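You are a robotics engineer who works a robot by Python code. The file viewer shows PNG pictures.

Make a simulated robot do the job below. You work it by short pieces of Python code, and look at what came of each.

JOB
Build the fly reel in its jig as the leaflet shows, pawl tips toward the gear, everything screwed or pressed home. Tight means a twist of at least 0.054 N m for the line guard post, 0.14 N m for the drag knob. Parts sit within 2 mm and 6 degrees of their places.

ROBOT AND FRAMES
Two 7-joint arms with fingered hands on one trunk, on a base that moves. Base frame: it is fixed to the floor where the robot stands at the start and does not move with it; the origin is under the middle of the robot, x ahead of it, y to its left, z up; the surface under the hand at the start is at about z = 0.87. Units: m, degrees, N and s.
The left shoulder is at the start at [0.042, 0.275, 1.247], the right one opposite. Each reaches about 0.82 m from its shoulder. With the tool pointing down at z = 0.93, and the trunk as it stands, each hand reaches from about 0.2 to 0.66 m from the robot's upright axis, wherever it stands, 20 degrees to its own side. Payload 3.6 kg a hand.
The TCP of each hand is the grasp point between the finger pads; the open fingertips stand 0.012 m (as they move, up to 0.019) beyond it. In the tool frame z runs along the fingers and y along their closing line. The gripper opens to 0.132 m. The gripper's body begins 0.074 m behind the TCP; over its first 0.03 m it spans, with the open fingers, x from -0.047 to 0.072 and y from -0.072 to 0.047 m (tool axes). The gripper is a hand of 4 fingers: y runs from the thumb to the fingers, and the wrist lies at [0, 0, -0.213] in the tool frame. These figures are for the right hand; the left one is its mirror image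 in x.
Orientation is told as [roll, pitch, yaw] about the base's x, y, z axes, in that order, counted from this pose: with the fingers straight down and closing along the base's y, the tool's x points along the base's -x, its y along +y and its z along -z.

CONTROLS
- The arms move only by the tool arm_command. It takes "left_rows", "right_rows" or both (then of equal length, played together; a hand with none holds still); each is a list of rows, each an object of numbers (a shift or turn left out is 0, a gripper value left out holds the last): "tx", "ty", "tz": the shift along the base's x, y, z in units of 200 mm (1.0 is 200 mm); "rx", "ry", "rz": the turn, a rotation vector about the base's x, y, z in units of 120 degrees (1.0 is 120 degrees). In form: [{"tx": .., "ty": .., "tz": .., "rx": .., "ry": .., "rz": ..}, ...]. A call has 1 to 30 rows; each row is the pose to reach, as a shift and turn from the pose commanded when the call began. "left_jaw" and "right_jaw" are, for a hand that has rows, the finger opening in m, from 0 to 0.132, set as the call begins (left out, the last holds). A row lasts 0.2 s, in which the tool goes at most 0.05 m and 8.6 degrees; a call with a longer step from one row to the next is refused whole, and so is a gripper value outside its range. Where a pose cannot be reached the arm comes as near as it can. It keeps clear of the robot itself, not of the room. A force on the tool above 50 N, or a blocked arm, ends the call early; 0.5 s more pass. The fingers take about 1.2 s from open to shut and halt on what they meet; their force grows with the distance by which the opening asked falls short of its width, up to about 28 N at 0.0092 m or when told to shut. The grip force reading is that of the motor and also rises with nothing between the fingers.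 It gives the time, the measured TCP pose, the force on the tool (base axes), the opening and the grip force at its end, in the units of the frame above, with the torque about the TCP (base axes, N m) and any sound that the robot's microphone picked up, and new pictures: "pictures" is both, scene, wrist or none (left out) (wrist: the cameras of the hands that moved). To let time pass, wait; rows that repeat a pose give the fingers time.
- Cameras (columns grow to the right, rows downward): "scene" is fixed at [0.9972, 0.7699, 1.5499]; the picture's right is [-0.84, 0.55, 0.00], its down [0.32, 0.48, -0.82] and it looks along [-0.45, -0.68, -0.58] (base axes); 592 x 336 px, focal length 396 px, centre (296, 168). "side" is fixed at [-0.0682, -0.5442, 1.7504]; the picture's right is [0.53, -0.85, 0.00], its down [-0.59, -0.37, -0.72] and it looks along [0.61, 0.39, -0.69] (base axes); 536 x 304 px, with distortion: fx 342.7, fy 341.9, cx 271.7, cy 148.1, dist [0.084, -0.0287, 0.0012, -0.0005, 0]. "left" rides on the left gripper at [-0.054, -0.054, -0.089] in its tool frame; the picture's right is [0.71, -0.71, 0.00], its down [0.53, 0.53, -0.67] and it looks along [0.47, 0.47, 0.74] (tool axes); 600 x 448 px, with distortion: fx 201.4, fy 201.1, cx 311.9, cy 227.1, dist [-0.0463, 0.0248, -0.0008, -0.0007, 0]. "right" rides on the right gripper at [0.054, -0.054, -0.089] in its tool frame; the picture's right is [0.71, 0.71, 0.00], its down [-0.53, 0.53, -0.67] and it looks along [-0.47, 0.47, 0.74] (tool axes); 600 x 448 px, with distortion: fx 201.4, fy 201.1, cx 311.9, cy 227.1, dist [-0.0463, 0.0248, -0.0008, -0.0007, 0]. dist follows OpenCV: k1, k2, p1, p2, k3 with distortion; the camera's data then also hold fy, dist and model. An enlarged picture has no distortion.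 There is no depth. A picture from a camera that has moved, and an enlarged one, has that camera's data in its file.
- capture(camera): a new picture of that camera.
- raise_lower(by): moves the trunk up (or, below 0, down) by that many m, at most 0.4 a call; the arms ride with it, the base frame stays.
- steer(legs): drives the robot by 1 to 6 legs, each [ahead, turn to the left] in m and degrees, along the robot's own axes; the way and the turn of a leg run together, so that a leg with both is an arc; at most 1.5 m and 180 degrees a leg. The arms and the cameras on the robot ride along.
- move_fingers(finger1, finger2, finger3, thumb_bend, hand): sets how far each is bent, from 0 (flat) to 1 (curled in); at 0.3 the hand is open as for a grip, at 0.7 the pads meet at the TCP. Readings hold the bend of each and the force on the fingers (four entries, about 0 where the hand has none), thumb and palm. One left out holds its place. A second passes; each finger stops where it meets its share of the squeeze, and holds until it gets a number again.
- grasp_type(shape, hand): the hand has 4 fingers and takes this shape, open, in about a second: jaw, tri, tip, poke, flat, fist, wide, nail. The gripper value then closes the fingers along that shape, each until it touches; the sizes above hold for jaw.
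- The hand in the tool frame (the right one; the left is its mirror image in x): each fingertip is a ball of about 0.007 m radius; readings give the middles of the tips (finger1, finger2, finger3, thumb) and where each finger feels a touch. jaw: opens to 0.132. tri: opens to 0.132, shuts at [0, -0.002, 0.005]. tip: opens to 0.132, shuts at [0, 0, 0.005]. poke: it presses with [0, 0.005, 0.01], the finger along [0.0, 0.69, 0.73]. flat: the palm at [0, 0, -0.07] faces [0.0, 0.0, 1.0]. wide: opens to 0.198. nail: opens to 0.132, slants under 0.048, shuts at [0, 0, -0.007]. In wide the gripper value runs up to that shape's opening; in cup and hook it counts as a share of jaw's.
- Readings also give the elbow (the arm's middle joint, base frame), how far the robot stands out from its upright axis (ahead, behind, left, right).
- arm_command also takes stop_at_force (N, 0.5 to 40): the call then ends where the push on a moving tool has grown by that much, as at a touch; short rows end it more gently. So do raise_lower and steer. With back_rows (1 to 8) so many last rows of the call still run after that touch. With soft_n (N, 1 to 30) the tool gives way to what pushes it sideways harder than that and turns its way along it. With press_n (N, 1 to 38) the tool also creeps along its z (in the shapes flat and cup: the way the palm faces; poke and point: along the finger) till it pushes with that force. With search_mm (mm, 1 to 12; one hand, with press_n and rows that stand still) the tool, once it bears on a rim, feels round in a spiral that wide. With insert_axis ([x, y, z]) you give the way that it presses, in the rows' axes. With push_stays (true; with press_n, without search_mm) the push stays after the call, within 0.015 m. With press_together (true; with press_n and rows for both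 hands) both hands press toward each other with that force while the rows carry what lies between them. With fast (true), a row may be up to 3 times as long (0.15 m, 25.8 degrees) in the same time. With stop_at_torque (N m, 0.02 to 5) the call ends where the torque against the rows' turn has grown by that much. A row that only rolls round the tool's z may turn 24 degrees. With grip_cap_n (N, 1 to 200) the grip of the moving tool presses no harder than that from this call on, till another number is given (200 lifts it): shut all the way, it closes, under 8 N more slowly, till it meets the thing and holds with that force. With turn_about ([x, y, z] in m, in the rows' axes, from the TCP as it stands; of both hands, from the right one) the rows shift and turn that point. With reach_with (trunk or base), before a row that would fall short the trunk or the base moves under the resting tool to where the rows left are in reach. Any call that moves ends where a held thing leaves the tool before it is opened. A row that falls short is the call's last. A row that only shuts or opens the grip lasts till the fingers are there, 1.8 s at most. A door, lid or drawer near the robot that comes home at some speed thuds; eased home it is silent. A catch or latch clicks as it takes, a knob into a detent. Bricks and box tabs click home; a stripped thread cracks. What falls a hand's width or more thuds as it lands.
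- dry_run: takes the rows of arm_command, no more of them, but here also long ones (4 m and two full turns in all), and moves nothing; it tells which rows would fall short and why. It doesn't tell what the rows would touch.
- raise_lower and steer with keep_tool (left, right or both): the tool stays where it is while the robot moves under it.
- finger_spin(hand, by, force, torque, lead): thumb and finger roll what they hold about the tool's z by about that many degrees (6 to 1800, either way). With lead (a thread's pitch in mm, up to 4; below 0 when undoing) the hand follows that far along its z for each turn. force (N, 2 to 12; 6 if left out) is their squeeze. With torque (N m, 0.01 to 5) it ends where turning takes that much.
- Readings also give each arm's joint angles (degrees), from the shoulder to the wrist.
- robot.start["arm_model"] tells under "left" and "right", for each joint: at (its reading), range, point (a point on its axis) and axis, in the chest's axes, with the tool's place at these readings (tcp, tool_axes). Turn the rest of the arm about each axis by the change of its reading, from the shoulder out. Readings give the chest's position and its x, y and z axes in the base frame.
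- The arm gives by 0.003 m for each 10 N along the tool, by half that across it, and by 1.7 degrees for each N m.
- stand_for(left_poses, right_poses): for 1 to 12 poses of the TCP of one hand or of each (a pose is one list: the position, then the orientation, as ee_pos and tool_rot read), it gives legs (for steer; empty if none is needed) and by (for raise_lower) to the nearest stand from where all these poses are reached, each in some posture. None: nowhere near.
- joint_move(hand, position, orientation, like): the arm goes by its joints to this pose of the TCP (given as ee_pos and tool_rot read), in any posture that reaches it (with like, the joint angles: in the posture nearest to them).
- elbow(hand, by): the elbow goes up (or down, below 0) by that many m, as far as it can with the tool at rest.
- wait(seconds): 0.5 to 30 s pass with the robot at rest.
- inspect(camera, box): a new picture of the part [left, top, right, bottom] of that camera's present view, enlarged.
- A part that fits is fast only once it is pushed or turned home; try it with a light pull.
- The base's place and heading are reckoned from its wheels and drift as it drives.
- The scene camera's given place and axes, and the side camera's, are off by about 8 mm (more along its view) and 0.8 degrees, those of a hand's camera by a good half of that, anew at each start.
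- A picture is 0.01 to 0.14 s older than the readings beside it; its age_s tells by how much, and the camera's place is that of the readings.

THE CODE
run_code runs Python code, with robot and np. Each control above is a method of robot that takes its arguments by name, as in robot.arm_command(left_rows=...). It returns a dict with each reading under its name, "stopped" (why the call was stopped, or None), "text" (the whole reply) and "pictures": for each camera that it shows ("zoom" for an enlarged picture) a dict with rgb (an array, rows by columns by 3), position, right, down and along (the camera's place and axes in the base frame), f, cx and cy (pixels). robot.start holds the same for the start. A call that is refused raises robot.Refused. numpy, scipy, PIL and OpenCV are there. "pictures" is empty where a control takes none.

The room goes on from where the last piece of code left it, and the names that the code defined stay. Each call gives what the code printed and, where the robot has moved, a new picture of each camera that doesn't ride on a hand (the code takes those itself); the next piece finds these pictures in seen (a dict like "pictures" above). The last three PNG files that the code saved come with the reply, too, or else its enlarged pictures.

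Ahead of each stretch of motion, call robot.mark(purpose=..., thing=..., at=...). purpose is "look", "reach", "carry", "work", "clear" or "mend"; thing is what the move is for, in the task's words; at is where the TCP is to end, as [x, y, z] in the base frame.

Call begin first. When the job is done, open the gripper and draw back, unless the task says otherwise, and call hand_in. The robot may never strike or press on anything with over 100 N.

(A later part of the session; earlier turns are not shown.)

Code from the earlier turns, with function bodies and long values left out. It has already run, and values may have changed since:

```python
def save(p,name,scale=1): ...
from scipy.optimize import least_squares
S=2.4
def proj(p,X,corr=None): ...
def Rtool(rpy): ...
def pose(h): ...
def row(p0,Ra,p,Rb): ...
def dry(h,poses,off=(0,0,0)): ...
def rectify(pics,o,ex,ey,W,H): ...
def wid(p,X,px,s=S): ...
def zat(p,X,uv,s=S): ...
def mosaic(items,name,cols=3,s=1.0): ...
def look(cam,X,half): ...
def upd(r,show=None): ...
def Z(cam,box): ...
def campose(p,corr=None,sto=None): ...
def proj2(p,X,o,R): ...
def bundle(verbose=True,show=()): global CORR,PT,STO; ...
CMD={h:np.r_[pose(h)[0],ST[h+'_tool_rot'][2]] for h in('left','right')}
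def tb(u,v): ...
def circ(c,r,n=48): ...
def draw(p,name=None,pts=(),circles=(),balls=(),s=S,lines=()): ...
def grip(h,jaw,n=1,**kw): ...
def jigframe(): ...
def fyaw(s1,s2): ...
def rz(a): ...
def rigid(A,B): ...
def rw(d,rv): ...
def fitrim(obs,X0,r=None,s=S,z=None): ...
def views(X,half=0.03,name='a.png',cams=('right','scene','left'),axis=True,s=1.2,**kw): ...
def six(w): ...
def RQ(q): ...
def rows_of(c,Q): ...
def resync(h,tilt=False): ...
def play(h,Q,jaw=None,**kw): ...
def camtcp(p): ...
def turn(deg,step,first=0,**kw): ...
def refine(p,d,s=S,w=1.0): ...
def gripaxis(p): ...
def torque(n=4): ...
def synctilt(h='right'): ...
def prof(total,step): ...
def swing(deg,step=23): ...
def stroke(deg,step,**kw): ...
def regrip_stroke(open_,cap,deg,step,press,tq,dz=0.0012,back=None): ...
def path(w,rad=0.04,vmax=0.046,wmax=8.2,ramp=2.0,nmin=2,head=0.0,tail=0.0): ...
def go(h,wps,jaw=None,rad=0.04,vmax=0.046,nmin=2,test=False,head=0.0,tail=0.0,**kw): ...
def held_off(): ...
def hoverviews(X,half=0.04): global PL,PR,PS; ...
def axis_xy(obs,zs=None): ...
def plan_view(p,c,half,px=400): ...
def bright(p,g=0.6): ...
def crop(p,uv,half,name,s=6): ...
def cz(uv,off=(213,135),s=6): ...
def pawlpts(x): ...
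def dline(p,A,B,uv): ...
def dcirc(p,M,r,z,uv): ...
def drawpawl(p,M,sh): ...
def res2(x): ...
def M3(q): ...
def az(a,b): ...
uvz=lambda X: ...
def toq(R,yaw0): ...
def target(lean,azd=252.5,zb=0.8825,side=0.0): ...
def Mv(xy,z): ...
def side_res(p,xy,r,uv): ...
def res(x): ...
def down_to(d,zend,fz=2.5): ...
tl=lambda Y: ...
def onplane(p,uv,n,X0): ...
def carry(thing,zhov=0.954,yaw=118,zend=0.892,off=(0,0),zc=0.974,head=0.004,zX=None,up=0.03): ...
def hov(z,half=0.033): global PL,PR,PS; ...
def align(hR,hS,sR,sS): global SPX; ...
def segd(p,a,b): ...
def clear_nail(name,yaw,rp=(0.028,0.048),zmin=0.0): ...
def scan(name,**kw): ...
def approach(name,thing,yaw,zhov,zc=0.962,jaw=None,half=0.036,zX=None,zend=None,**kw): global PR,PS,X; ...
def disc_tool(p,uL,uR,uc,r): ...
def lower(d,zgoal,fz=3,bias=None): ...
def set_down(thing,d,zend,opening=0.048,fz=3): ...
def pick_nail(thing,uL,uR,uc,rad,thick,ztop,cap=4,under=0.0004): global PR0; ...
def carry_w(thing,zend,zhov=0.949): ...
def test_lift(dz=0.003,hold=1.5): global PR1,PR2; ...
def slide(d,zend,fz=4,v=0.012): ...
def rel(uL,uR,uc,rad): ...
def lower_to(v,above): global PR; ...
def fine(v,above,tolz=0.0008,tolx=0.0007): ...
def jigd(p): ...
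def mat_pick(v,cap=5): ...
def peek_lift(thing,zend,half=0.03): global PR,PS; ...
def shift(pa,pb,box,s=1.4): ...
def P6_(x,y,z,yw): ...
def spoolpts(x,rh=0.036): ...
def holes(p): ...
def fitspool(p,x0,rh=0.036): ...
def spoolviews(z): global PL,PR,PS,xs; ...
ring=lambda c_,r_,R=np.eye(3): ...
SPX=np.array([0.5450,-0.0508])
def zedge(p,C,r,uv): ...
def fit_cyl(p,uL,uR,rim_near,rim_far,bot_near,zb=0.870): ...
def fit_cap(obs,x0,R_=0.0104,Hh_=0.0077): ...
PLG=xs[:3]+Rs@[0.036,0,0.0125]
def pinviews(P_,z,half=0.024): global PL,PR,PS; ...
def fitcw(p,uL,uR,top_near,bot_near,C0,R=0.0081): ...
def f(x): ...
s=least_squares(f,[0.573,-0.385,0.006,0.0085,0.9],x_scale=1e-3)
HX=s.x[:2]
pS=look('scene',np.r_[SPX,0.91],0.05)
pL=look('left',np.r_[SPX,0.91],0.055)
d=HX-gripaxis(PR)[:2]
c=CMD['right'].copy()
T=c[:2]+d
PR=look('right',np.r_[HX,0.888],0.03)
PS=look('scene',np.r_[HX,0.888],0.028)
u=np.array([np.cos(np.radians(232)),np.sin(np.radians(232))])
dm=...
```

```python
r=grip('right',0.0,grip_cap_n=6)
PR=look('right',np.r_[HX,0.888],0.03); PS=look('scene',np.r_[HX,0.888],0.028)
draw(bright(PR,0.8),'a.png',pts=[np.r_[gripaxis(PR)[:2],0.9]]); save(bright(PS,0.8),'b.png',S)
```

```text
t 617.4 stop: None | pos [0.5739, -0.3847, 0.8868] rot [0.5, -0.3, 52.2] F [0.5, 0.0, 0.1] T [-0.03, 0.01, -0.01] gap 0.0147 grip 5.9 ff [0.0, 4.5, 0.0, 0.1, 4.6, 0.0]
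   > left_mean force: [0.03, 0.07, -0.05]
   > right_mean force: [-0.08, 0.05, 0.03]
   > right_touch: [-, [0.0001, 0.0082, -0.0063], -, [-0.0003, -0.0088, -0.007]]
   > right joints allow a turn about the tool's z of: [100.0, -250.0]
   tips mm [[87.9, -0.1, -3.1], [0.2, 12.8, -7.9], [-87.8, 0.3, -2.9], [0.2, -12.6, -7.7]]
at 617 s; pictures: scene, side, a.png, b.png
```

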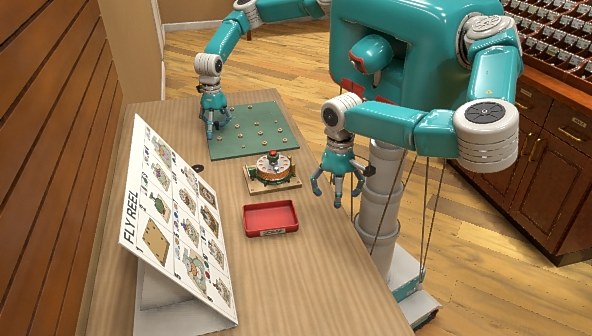

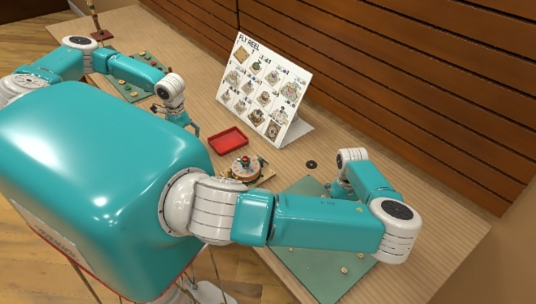

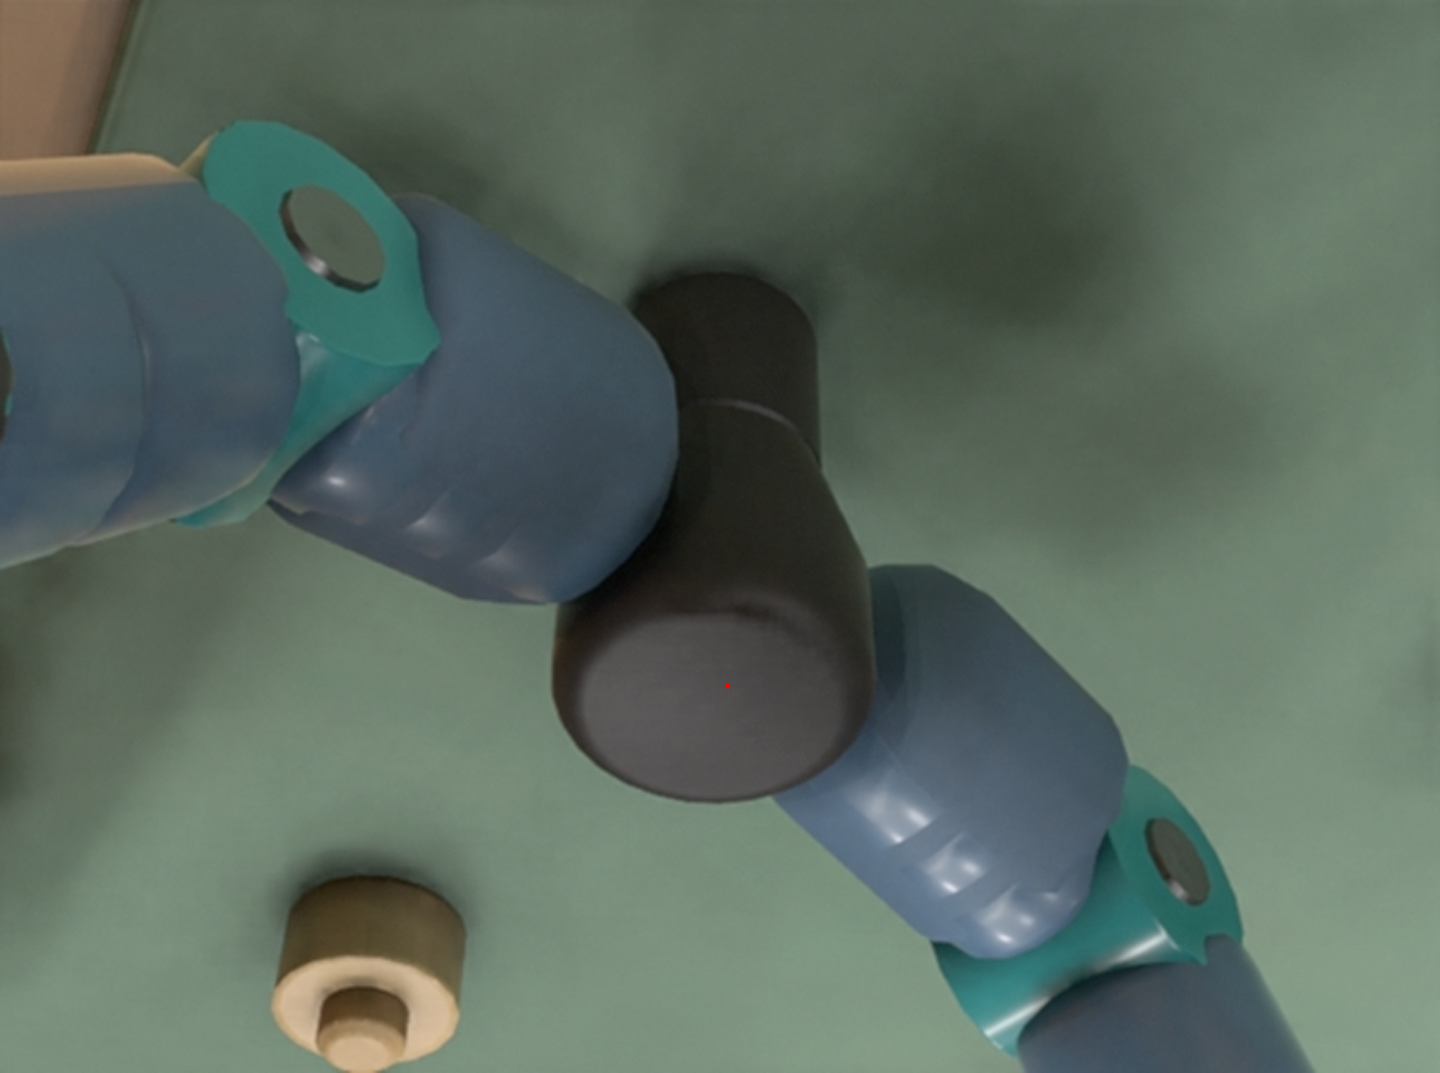

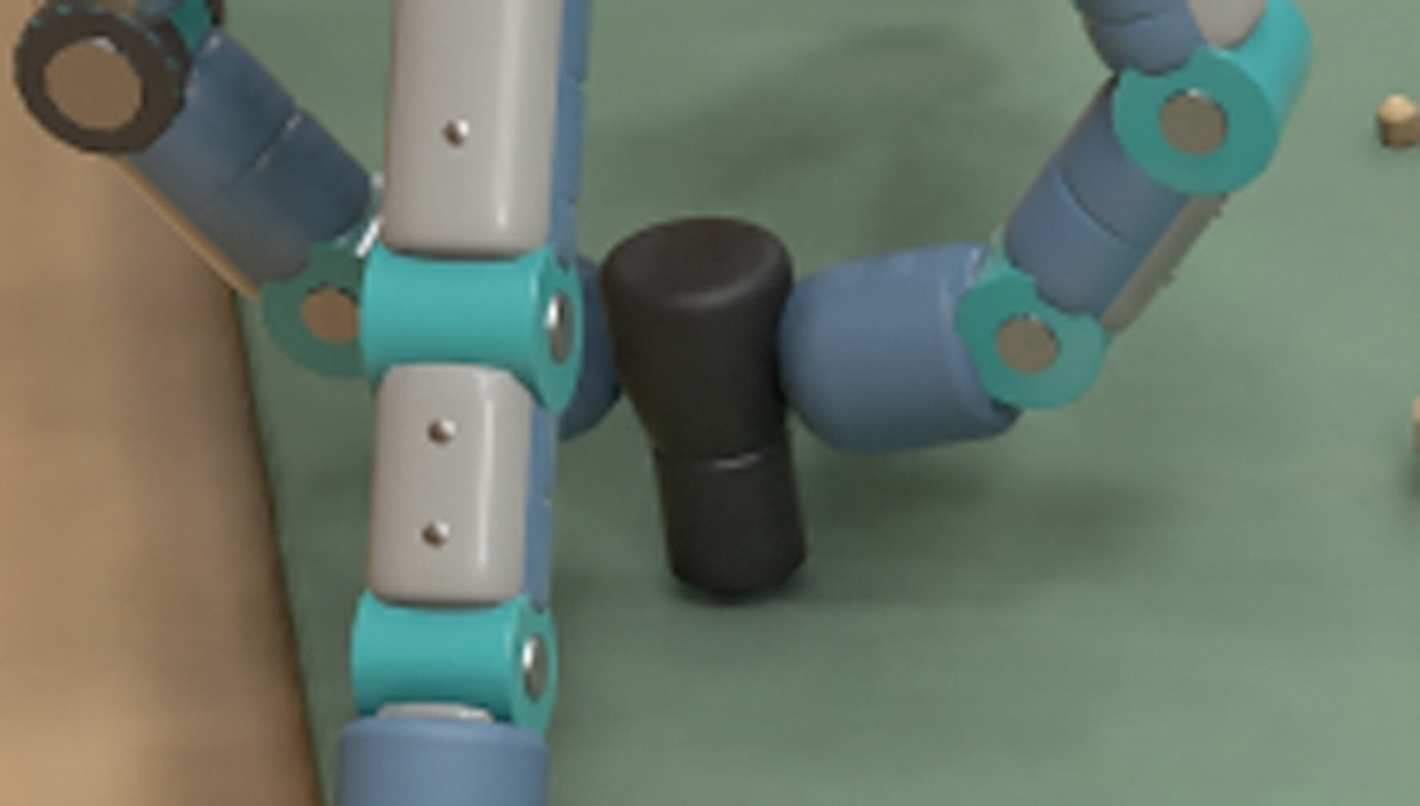

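```python
robot.mark(purpose='carry',thing='handle',at=[PLG[0],PLG[1],0.928])
c=CMD['right'].copy(); T=np.array(PLG[:2])-[0.0005,0]; u=T-c[:2]; u/=np.linalg.norm(u)
r=go('right',[[c[0],c[1],c[2]+0.035,52],[*(c[:2]+u*0.06),0.955,52],[*(T-u*0.02),0.968,52],[*T,0.958,52],[*T,0.949,52]],rad=0.02,head=0.004,tail=0.003,vmax=0.036)
print(r['right_fingertips'])
pinviews(PLG,0.93,0.028)
```

```text
t 620.7 stop: None | pos [0.5339, -0.0837, 0.949] rot [0.6, -0.3, 52.2] F [-0.6, 0.9, 0.6] T [-0.03, 0.0, 0.0] gap 0.0126 grip 5.8 ff [0.0, 4.9, 0.0, 0.1, 4.8, 0.1]
   > right_touch: [-, [0.0003, 0.0085, -0.007], -, [-0.0001, -0.0087, -0.0069]]
   > right joints allow a turn about the tool's z of: [60.0, -290.0]
   meas-cmd mm [0.1 0.8 0. ] q [65.4, 32.1, -70.2, 103.5, -108.4, 89.6, 119.3]
[[0.0836, 0.0003, 0.0003], [-0.0004, 0.0129, -0.0071], [-0.0767, 0.0, 0.0041], [0.0009, -0.0126, -0.0065]]
at 621 s; pictures: scene, side, a.png, b.png, c.png
```

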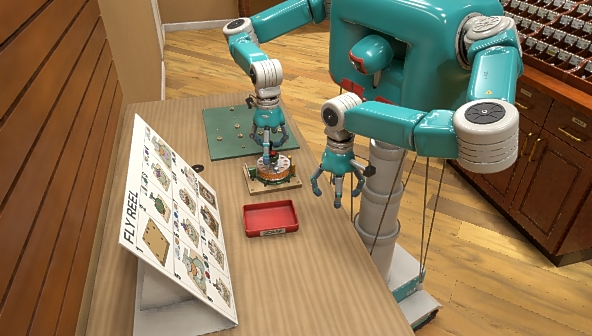

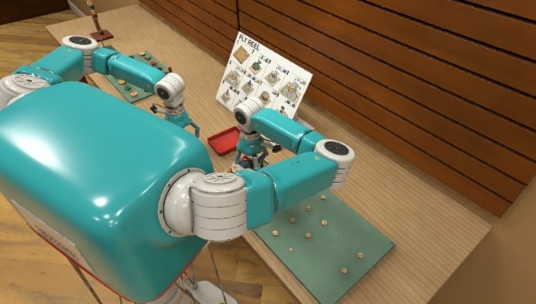

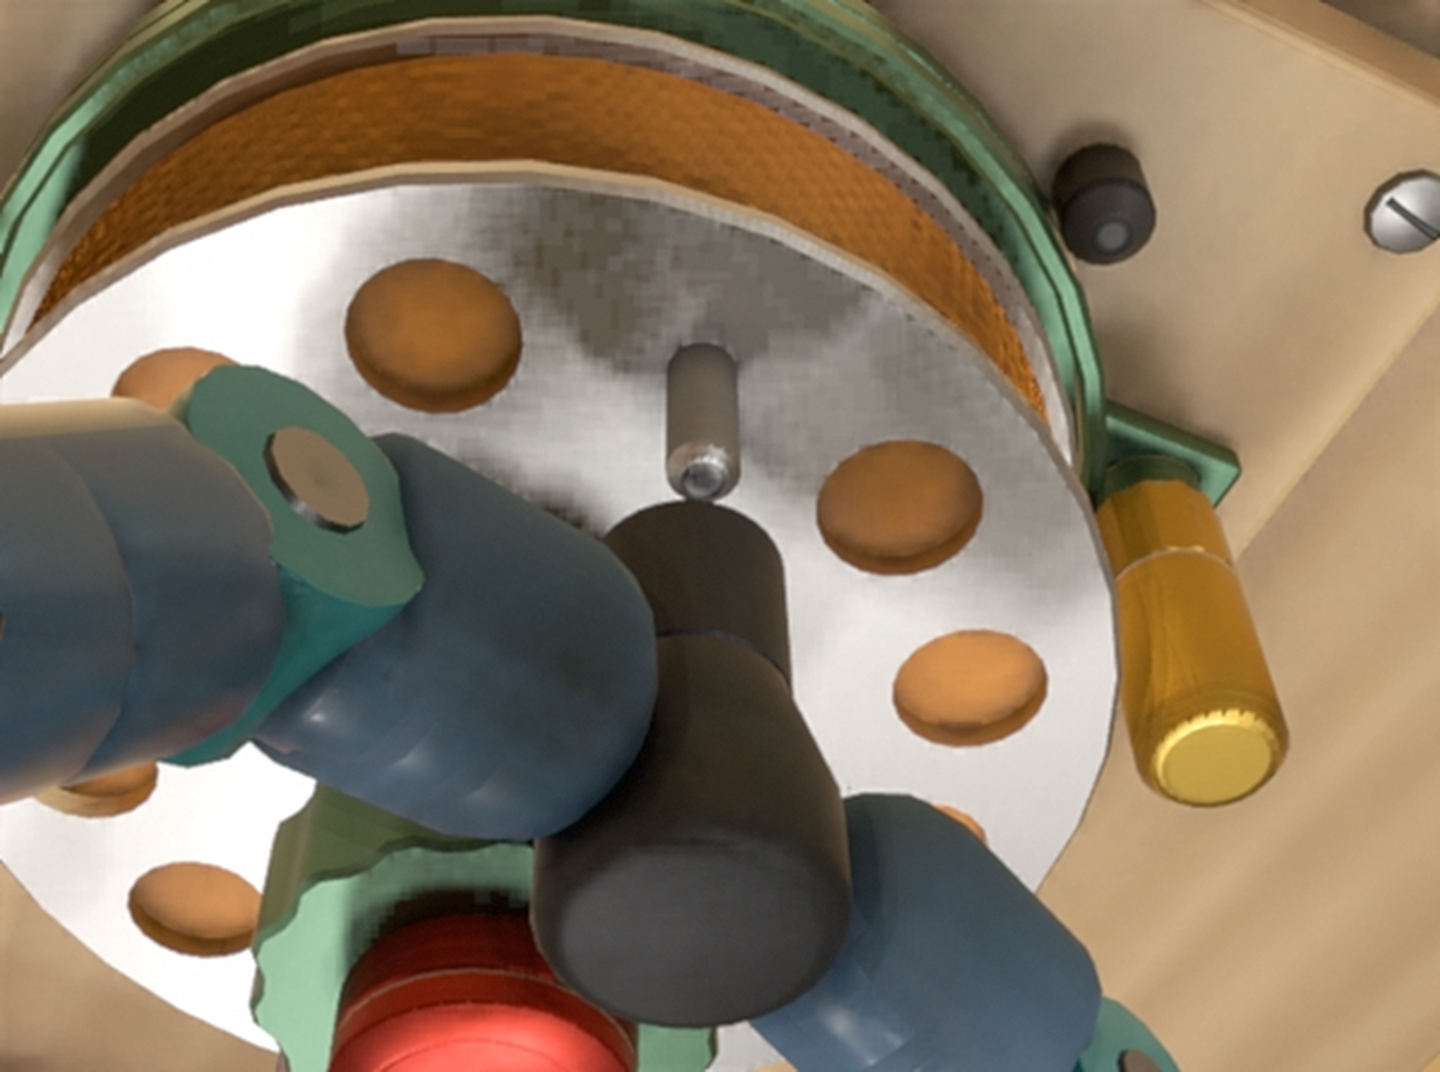

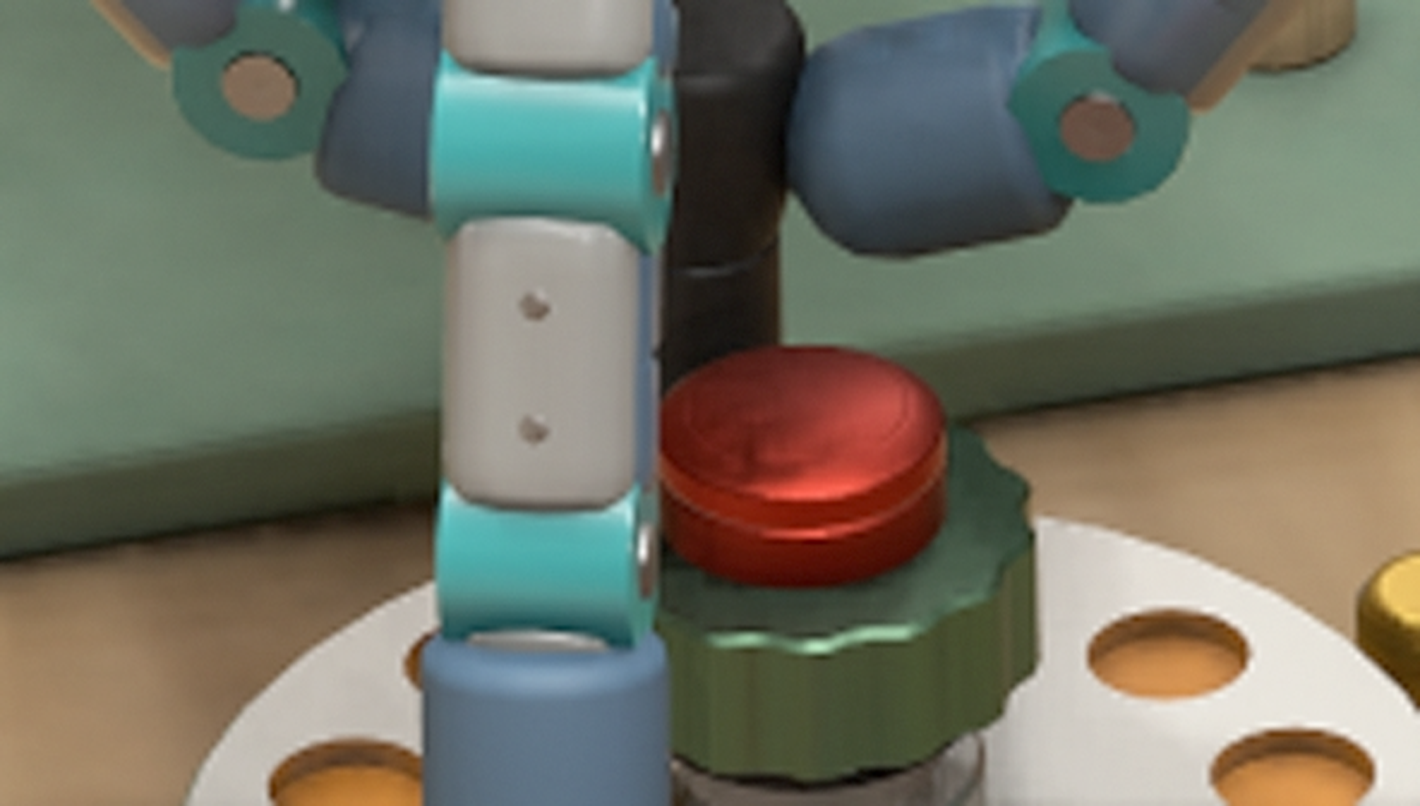

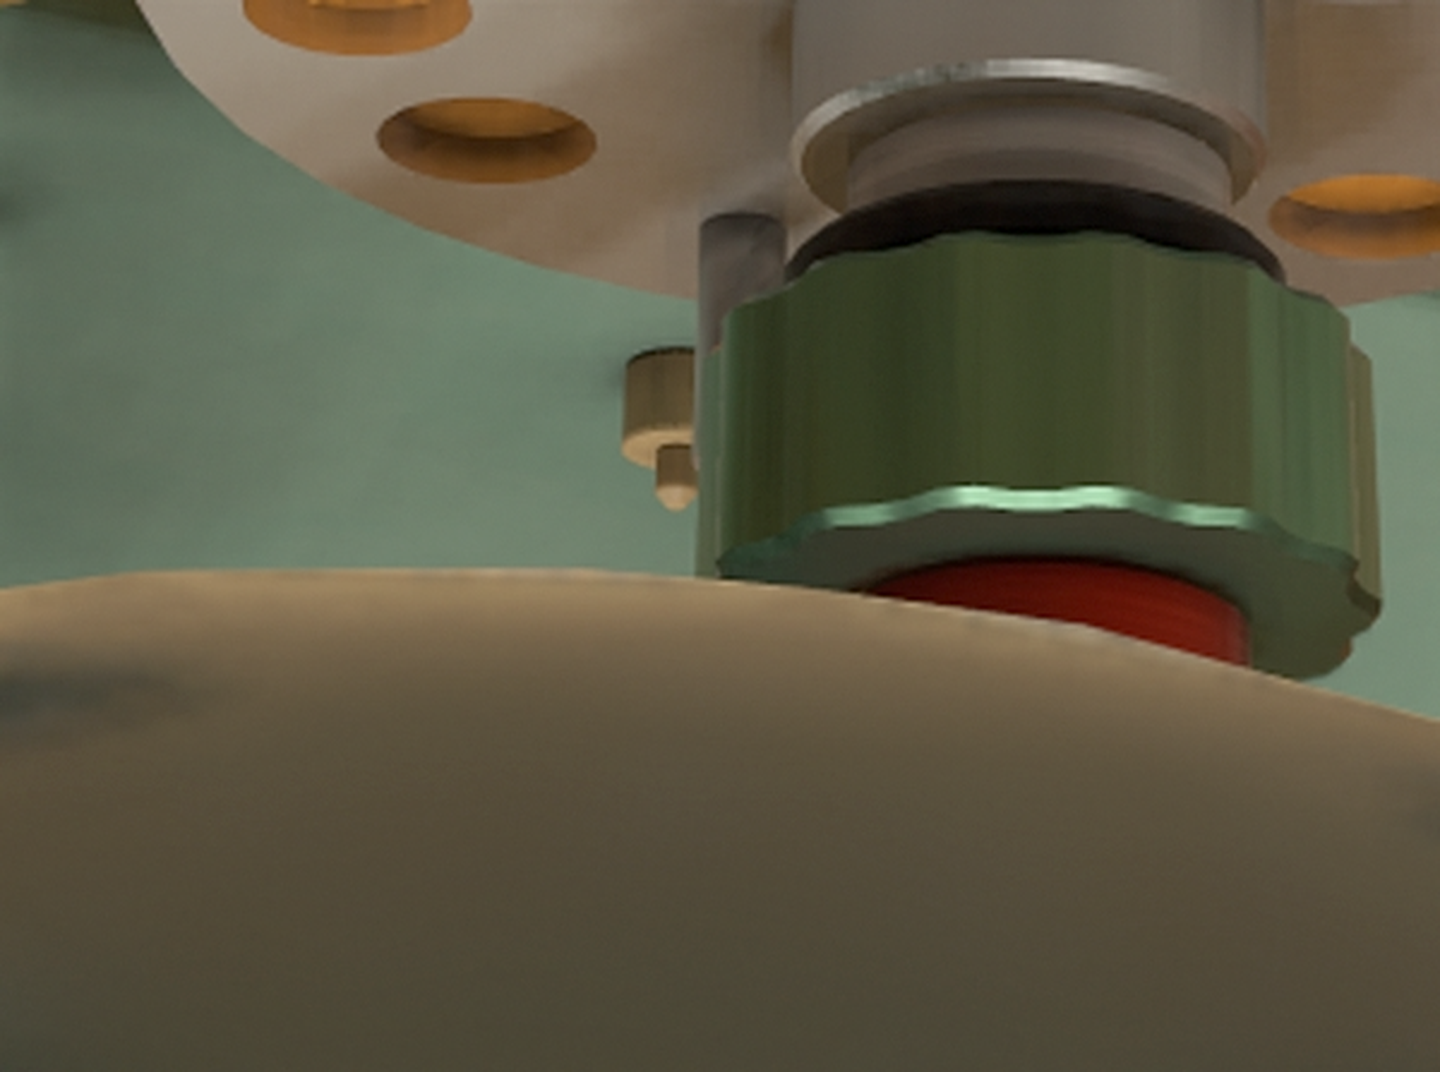

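```python
p=look('right',np.r_[SPX[0],SPX[1]-0.01,0.912],0.06)
xs3=fitspool(p,[*SPX,0.912,252.0,0,0])
def fitpin(p,uL,uR,vnear,top,zf):
    def f(x):
        b=proj(p,ring(np.r_[x[:2],zf],x[2]))*S; t=proj(p,np.r_[x[:2],x[3]])*S
        return [b[:,0].min()-uL,b[:,0].max()-uR,b[:,1].min()-vnear,t[0]-top[0],t[1]-top[1]]
    s=least_squares(f,[*PLG[:2],0.0023,0.9245],x_scale=1e-3); print('pin',s.x.round(5),s.fun.round(1)); return s.x
zf=xs3[2]
pin=fitpin(PR,668,737,343,(704,478),zf)
print('from spool',xs3[:2]+0.036*np.array([np.cos(np.radians(xs3[3])),np.sin(np.radians(xs3[3]))]))
from scipy.spatial.transform import Rotation as Ro
def hring(x,h,r):
    Rm=Ro.from_rotvec([x[3],x[4],0]).as_matrix()
    return (ring(np.array([0,0,h]),r))@Rm.T+x[:3]
ga=gripaxis(PR); print('grip',ga)
def fith(p,vb,ubR,uL,uR,vfar,wt=100):
    def f(x):
        b=proj(p,hring(x,0,0.0061))*S; h=proj(p,hring(x,0.0274,0.00845))*S; t=proj(p,hring(x,0.0294,0.008))*S
        g=hring(x,0.0235,0).mean(0)
        yv=np.array([np.cos(np.radians(142)),np.sin(np.radians(142))])
        return [b[:,1].min()-vb,b[:,0].max()-ubR,h[:,0].min()-uL,h[:,0].max()-uR,t[:,1].max()-vfar,(g[:2]-ga[:2])@yv*3000,x[3]*wt,x[4]*wt]
    s=least_squares(f,[*PLG[:2],0.934,0,0],x_scale=[1e-3]*3+[0.03,0.03]); print('handle foot',s.x[:3].round(5),'tilt',np.degrees(s.x[3:]).round(1),s.fun.round(1)); return s.x
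hx=fith(PR,501,785,532,851,1027); fith(PR,501,785,532,851,1027,20)
print('d mm',((pin[:2]-hx[:2])*1000).round(2))
im=draw(bright(PS,0.8),'b.png',circles=[(hx[:3]+[0,0,0.0113],0.0059),(hx[:3]+[0,0,0.0274],0.00845),(np.r_[xs3[:2],0.9495],0.0104)])
im=draw(bright(PR,0.8),'a.png',circles=[(hx[:3],0.0061),(hx[:3]+[0,0,0.0274],0.00845),(np.r_[pin[:2],zf],pin[2]),(np.r_[pin[:2],hx[2]],pin[2])],pts=[hx[:3]])
```

```text
n 4 rms 0.08 flange centre [ 0.5456 -0.0507  0.9118] long pin az 253.4 tilt deg [ 0.25 -0.09]
pin [ 0.5353 -0.0851  0.0024  0.9244] [ 0.1  0.1 -0.  -0.1  0. ]
from spool [ 0.5353 -0.0852]
grip [ 0.5352 -0.083   0.9483]
handle foot [ 0.5361 -0.083   0.9328] tilt [-0.5 -0.4] [ 0.4  0.1  0.2 -0.2 -0.3 -1.4 -0.8 -0.6]
handle foot [ 0.5361 -0.083   0.9327] tilt [-0.9 -0.4] [ 0.   0.   0.6 -0.5  0.1 -1.  -0.3 -0.1]
d mm [-0.8  -2.07]
at 621 s; pictures: b.png, a.png
```

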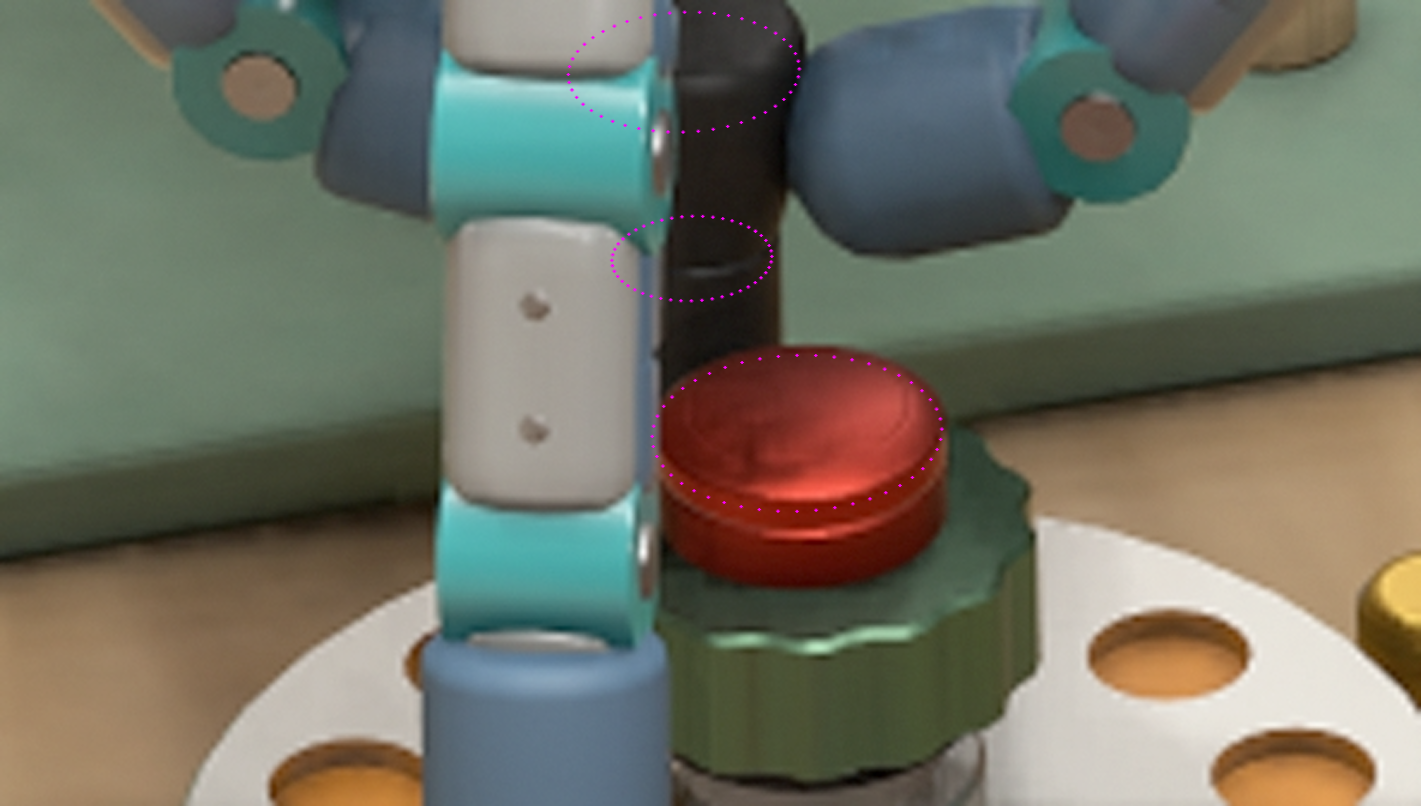

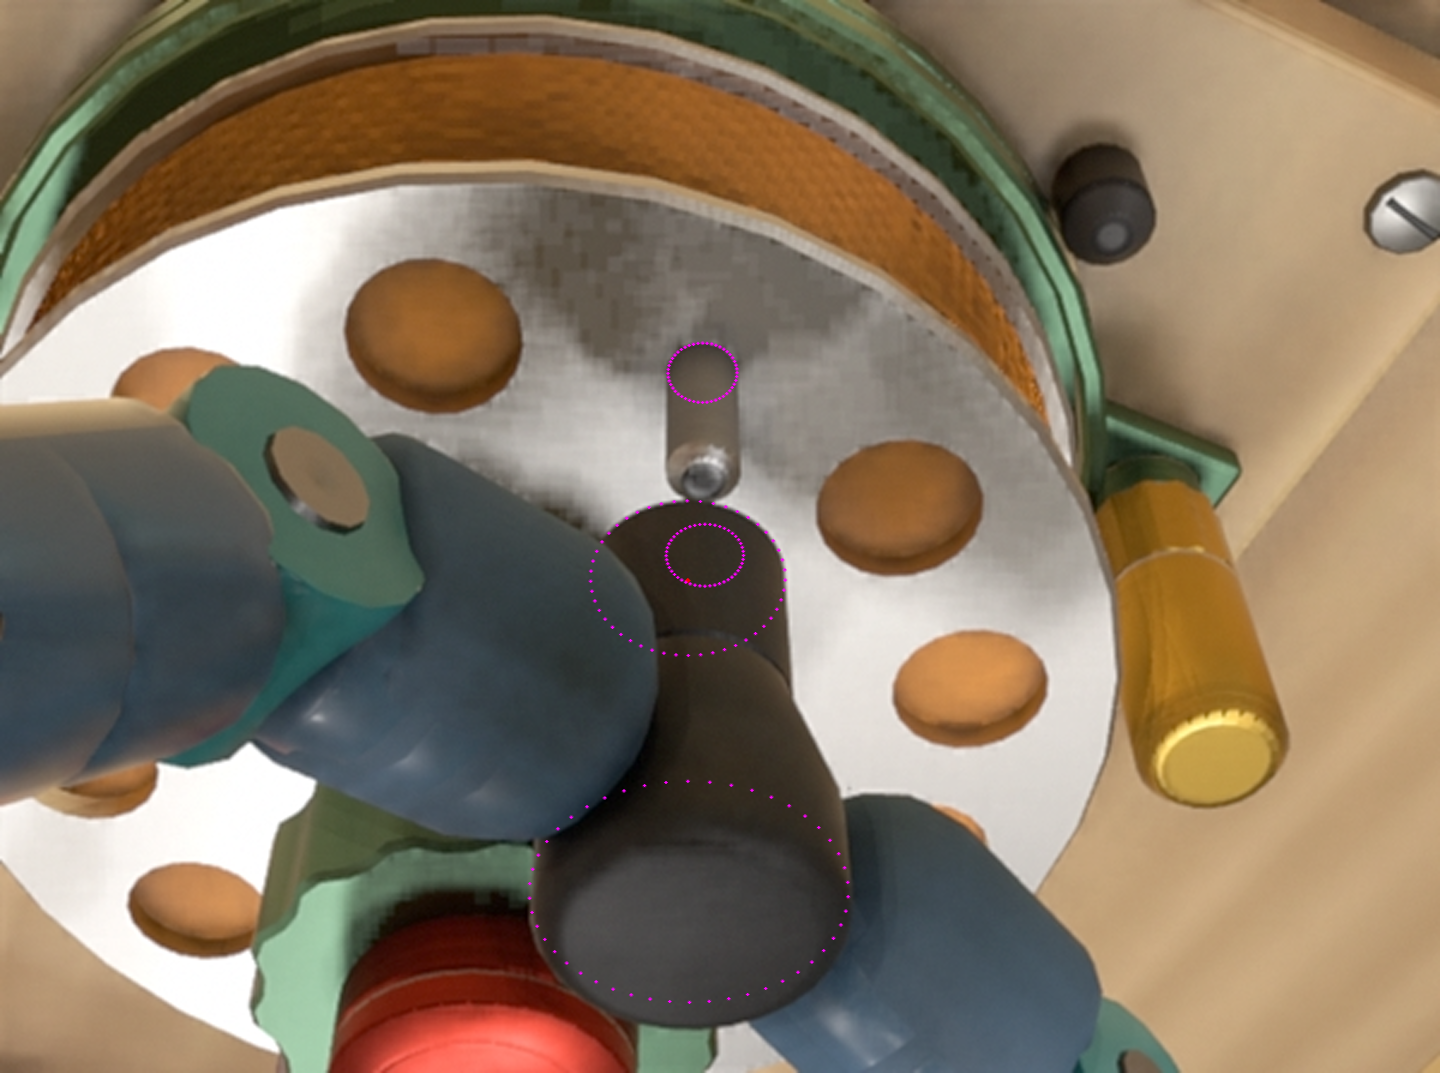

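```python
d=pin[:2]-hx[:2]
c=CMD['right'].copy(); c[:2]+=d
r=play('right',np.array([c+[0,0,-0.002,0,0,0],c+[0,0,-0.005,0,0,0],c+[0,0,-0.0068,0,0,0]]))
PR=look('right',np.r_[pin[:2],0.93],0.028); print(gripaxis(PR))
save(bright(PR,0.8),'a.png',S)
```

```text
t 621.5 stop: None | pos [0.5344, -0.0857, 0.9426] rot [0.5, -0.3, 52.2] F [0.2, 0.5, 0.1] T [0.01, 0.0, -0.03] gap 0.0126 grip 6.3 ff [0.0, 4.8, 0.0, 0.0, 4.9, 0.1]
   > right_touch: [-, [0.0006, 0.008, -0.0067], -, [0.0002, -0.0096, -0.0075]]
   > right joints allow a turn about the tool's z of: [70.0, -290.0]
   meas-cmd mm [1.4 0.8 0.4] q [64.8, 32.3, -70.7, 103.5, -109.1, 89.0, 119.1]
[ 0.5338 -0.0859  0.9427]
at 622 s; pictures: scene, side, a.png
```

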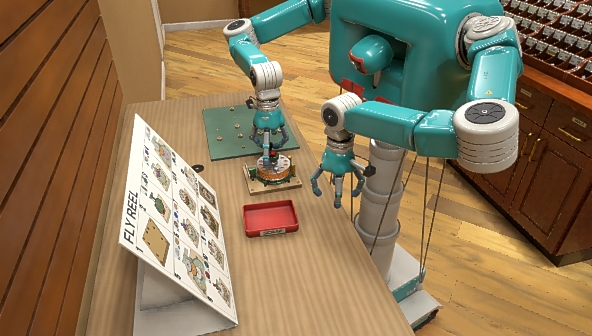

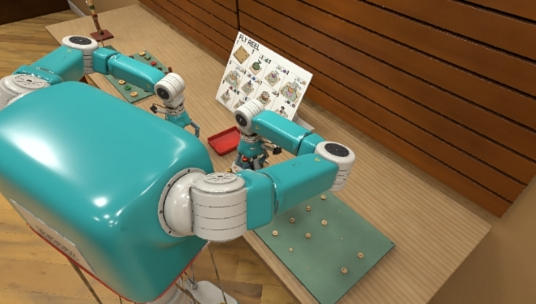

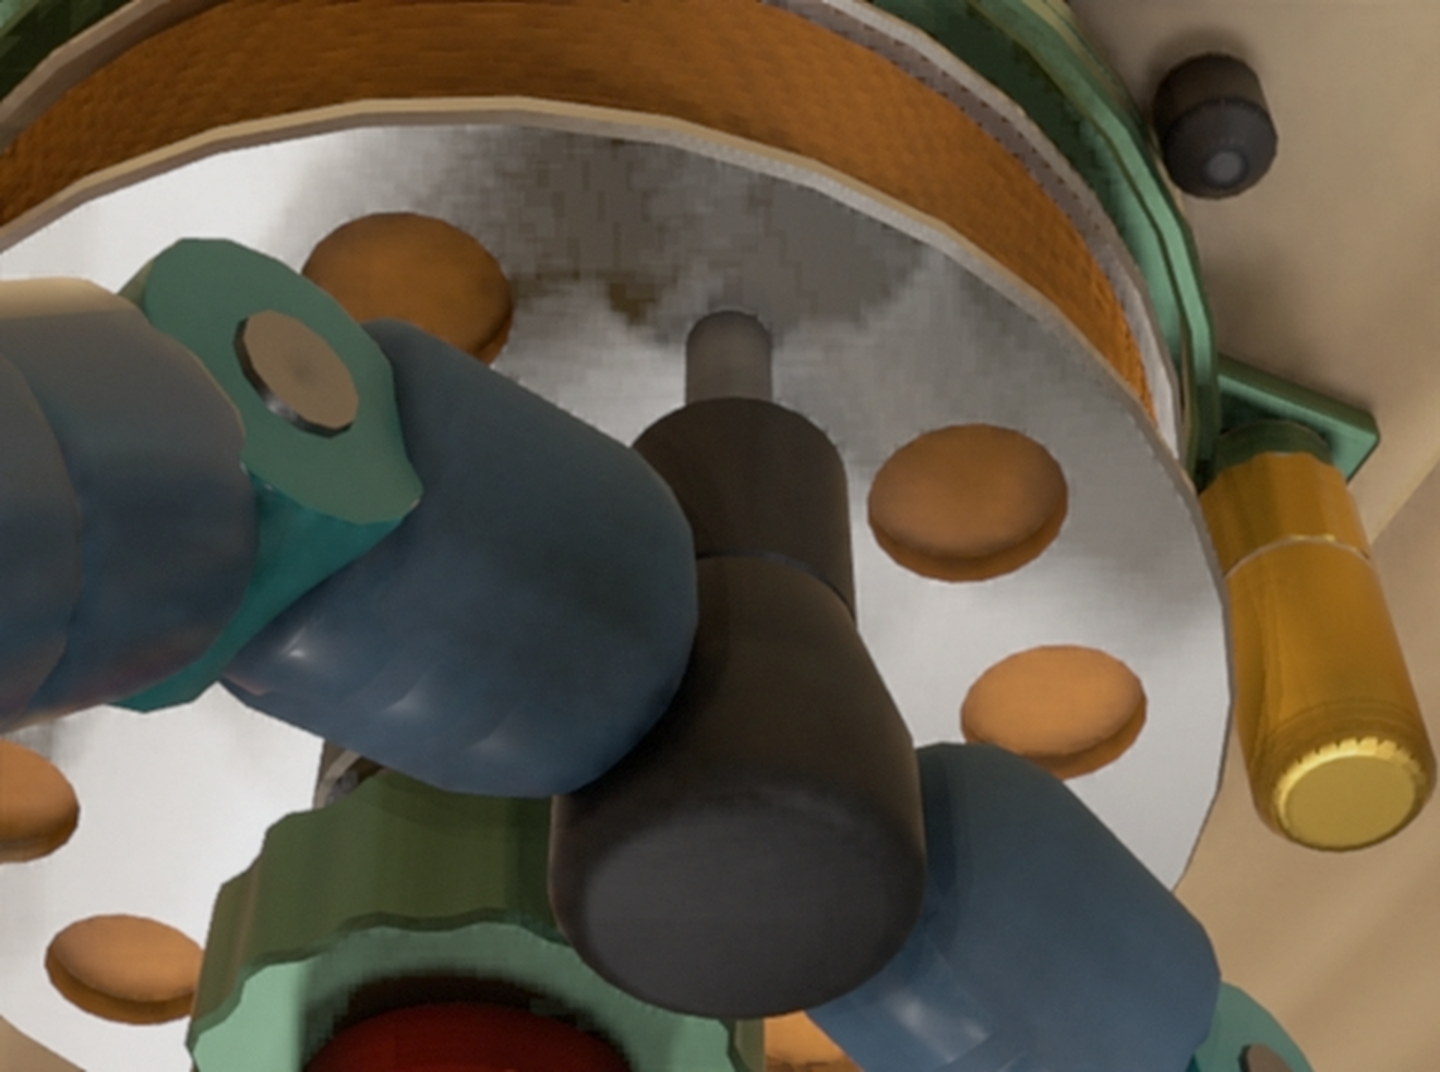

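```python
ga=gripaxis(PR)
p=look('right',np.r_[SPX[0],SPX[1]-0.01,0.912],0.06)
try:
    xs4=fitspool(p,xs3)
except Exception as e: print(e)
def fitpin2(p,uL,uR,vnear,zf):
    def f(x):
        b=proj(p,ring(np.r_[x[:2],zf],x[2]))*S
        return [b[:,0].min()-uL,b[:,0].max()-uR,b[:,1].min()-vnear]
    s=least_squares(f,[*PLG[:2],0.0023],x_scale=1e-3); print('pin',s.x.round(5),s.fun.round(1)); return s.x
pin2=fitpin2(PR,687,771,310,zf+(ga[2]-0.9427+0.0007))
pin2=fitpin2(PR,687,771,310,zf)
hx2=fith(PR,397,847,550,926,1019)
print('d mm',((pin2[:2]-hx2[:2])*1000).round(2),'foot above flange',hx2[2]-zf)
```

```text
n 5 rms 3.29 flange centre [ 0.5459 -0.0564  0.919 ] long pin az 258.5 tilt deg [-9.49  0.39]
pin [ 0.5348 -0.0853  0.0024] [-0.  0. -0.]
pin [ 0.5347 -0.0848  0.0024] [0. 0. 0.]
handle foot [ 0.5347 -0.0862  0.9273] tilt [-0.8 -0.5] [ 0.6  0.2  0.  -0.  -0.4 -1.7 -1.4 -0.9]
d mm [-0.01  1.33] foot above flange 0.015557475440300617
at 622 s; pictures: 1422_zoom.png
```

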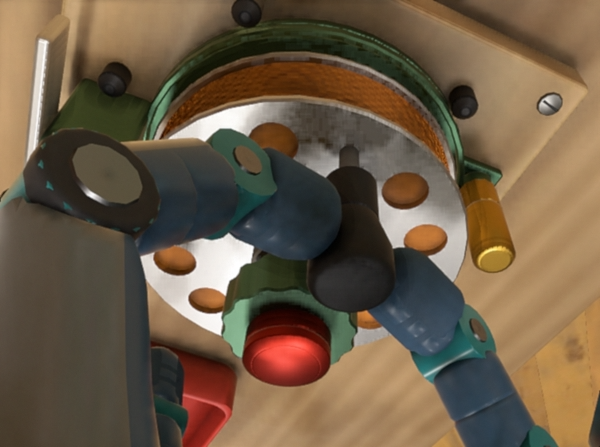

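```python
Hs=holes(p); q=proj(p,spoolpts(xs3,0.036)[0]); D=np.linalg.norm(Hs[:,None]-q[None],axis=2); j=D.argmin(1)
print(Hs.round(1), D.min(1).round(1))
ok=np.array([min(np.linalg.norm(h-np.array(g)) for g in ((405,190),(425,238),(207,300),(175,259)))<4 for h in Hs]); print(ok)
def f(x):
    return np.r_[(proj(p,spoolpts(x,0.036)[0])[j[ok]]-Hs[ok]).ravel(),(x[4:]-xs3[4:])*30]
s=least_squares(f,xs3,x_scale=[1e-3]*3+[1,0.01,0.01]); x=s.x; print(x.round(4),s.fun.round(2))
# camera poses of the two pictures are the same while resting
print(np.array(p['position'])-np.array(PR['position']))
pin2=fitpin2(PR,687,771,310,x[2]); print('d mm',((pin2[:2]-hx2[:2])*1000).round(2),'foot above flange',hx2[2]-x[2])
```

```text
[[208.6 300.8]
 [175.1 260.7]
 [426.1 239.5]
 [405.6 190.6]
 [248.2 159.3]] [ 2.1  1.7  3.1  3.  28.6]
[ True  True  True  True False]
[  0.545   -0.0513   0.9129 253.5581  -0.0006  -0.0013] [-0.02 -0.1   0.04  0.12 -0.09  0.2   0.06 -0.21 -0.15  0.01]
[0. 0. 0.]
pin [ 0.5348 -0.0856  0.0024] [ 0.  0. -0.]
d mm [0.08 0.58] foot above flange 0.014439169063799606
at 622 s; pictures: none, as the robot has not moved
```

```python
robot.mark(purpose='work',thing='handle',at=[0.5345,-0.085,0.927])
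c=CMD['right'].copy(); c[:2]+=[0.0001,0.0005]
r=play('right',np.array([c+[0,0,-dz,0,0,0] for dz in (0.002,0.005,0.009,0.013,0.016)]),stop_at_force=3)
print(r['right_fingertips'])
PR=look('right',np.r_[pin[:2],0.922],0.028); print(gripaxis(PR))
save(bright(PR,0.8),'a.png',S)
PL=look('left',np.r_[pin[:2],0.92],0.022); save(bright(PL,0.8),'c.png',S)
```

```text
t 623.4 stop: stopped in row 5 (right hand): the force on the tool changed by as much as was asked; the commanded pose now lies on the row's line, as far along as the tool got | pos [0.5348, -0.0847, 0.9268] rot [0.5, -0.3, 52.2] F [-1.1, -1.8, 2.1] T [0.02, -0.02, 0.02] gap 0.0134 grip 5.6 ff [0.0, 5.6, 0.0, 0.1, 6.6, 0.0]
   > right_touch: [-, [-0.0002, 0.0075, -0.0063], -, [0.0004, -0.0092, -0.0071]]
   > right joints allow a turn about the tool's z of: [70.0, -290.0]
   > heard: snap
   > stopped in row 5 (right hand): the force on the tool changed by as much as was asked; the commanded pose now lies on the row's line, as far along as the tool got
   meas-cmd mm [0. 0. 0.] q [63.7, 31.5, -71.8, 102.1, -110.7, 87.7, 118.5]
[[0.0836, 0.0003, 0.0003], [0.0001, 0.0119, -0.0076], [-0.0767, 0.0, 0.0041], [0.0009, -0.0126, -0.0065]]
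[ 0.5337 -0.0851  0.9272]
at 623 s; pictures: scene, side, a.png, c.png
```

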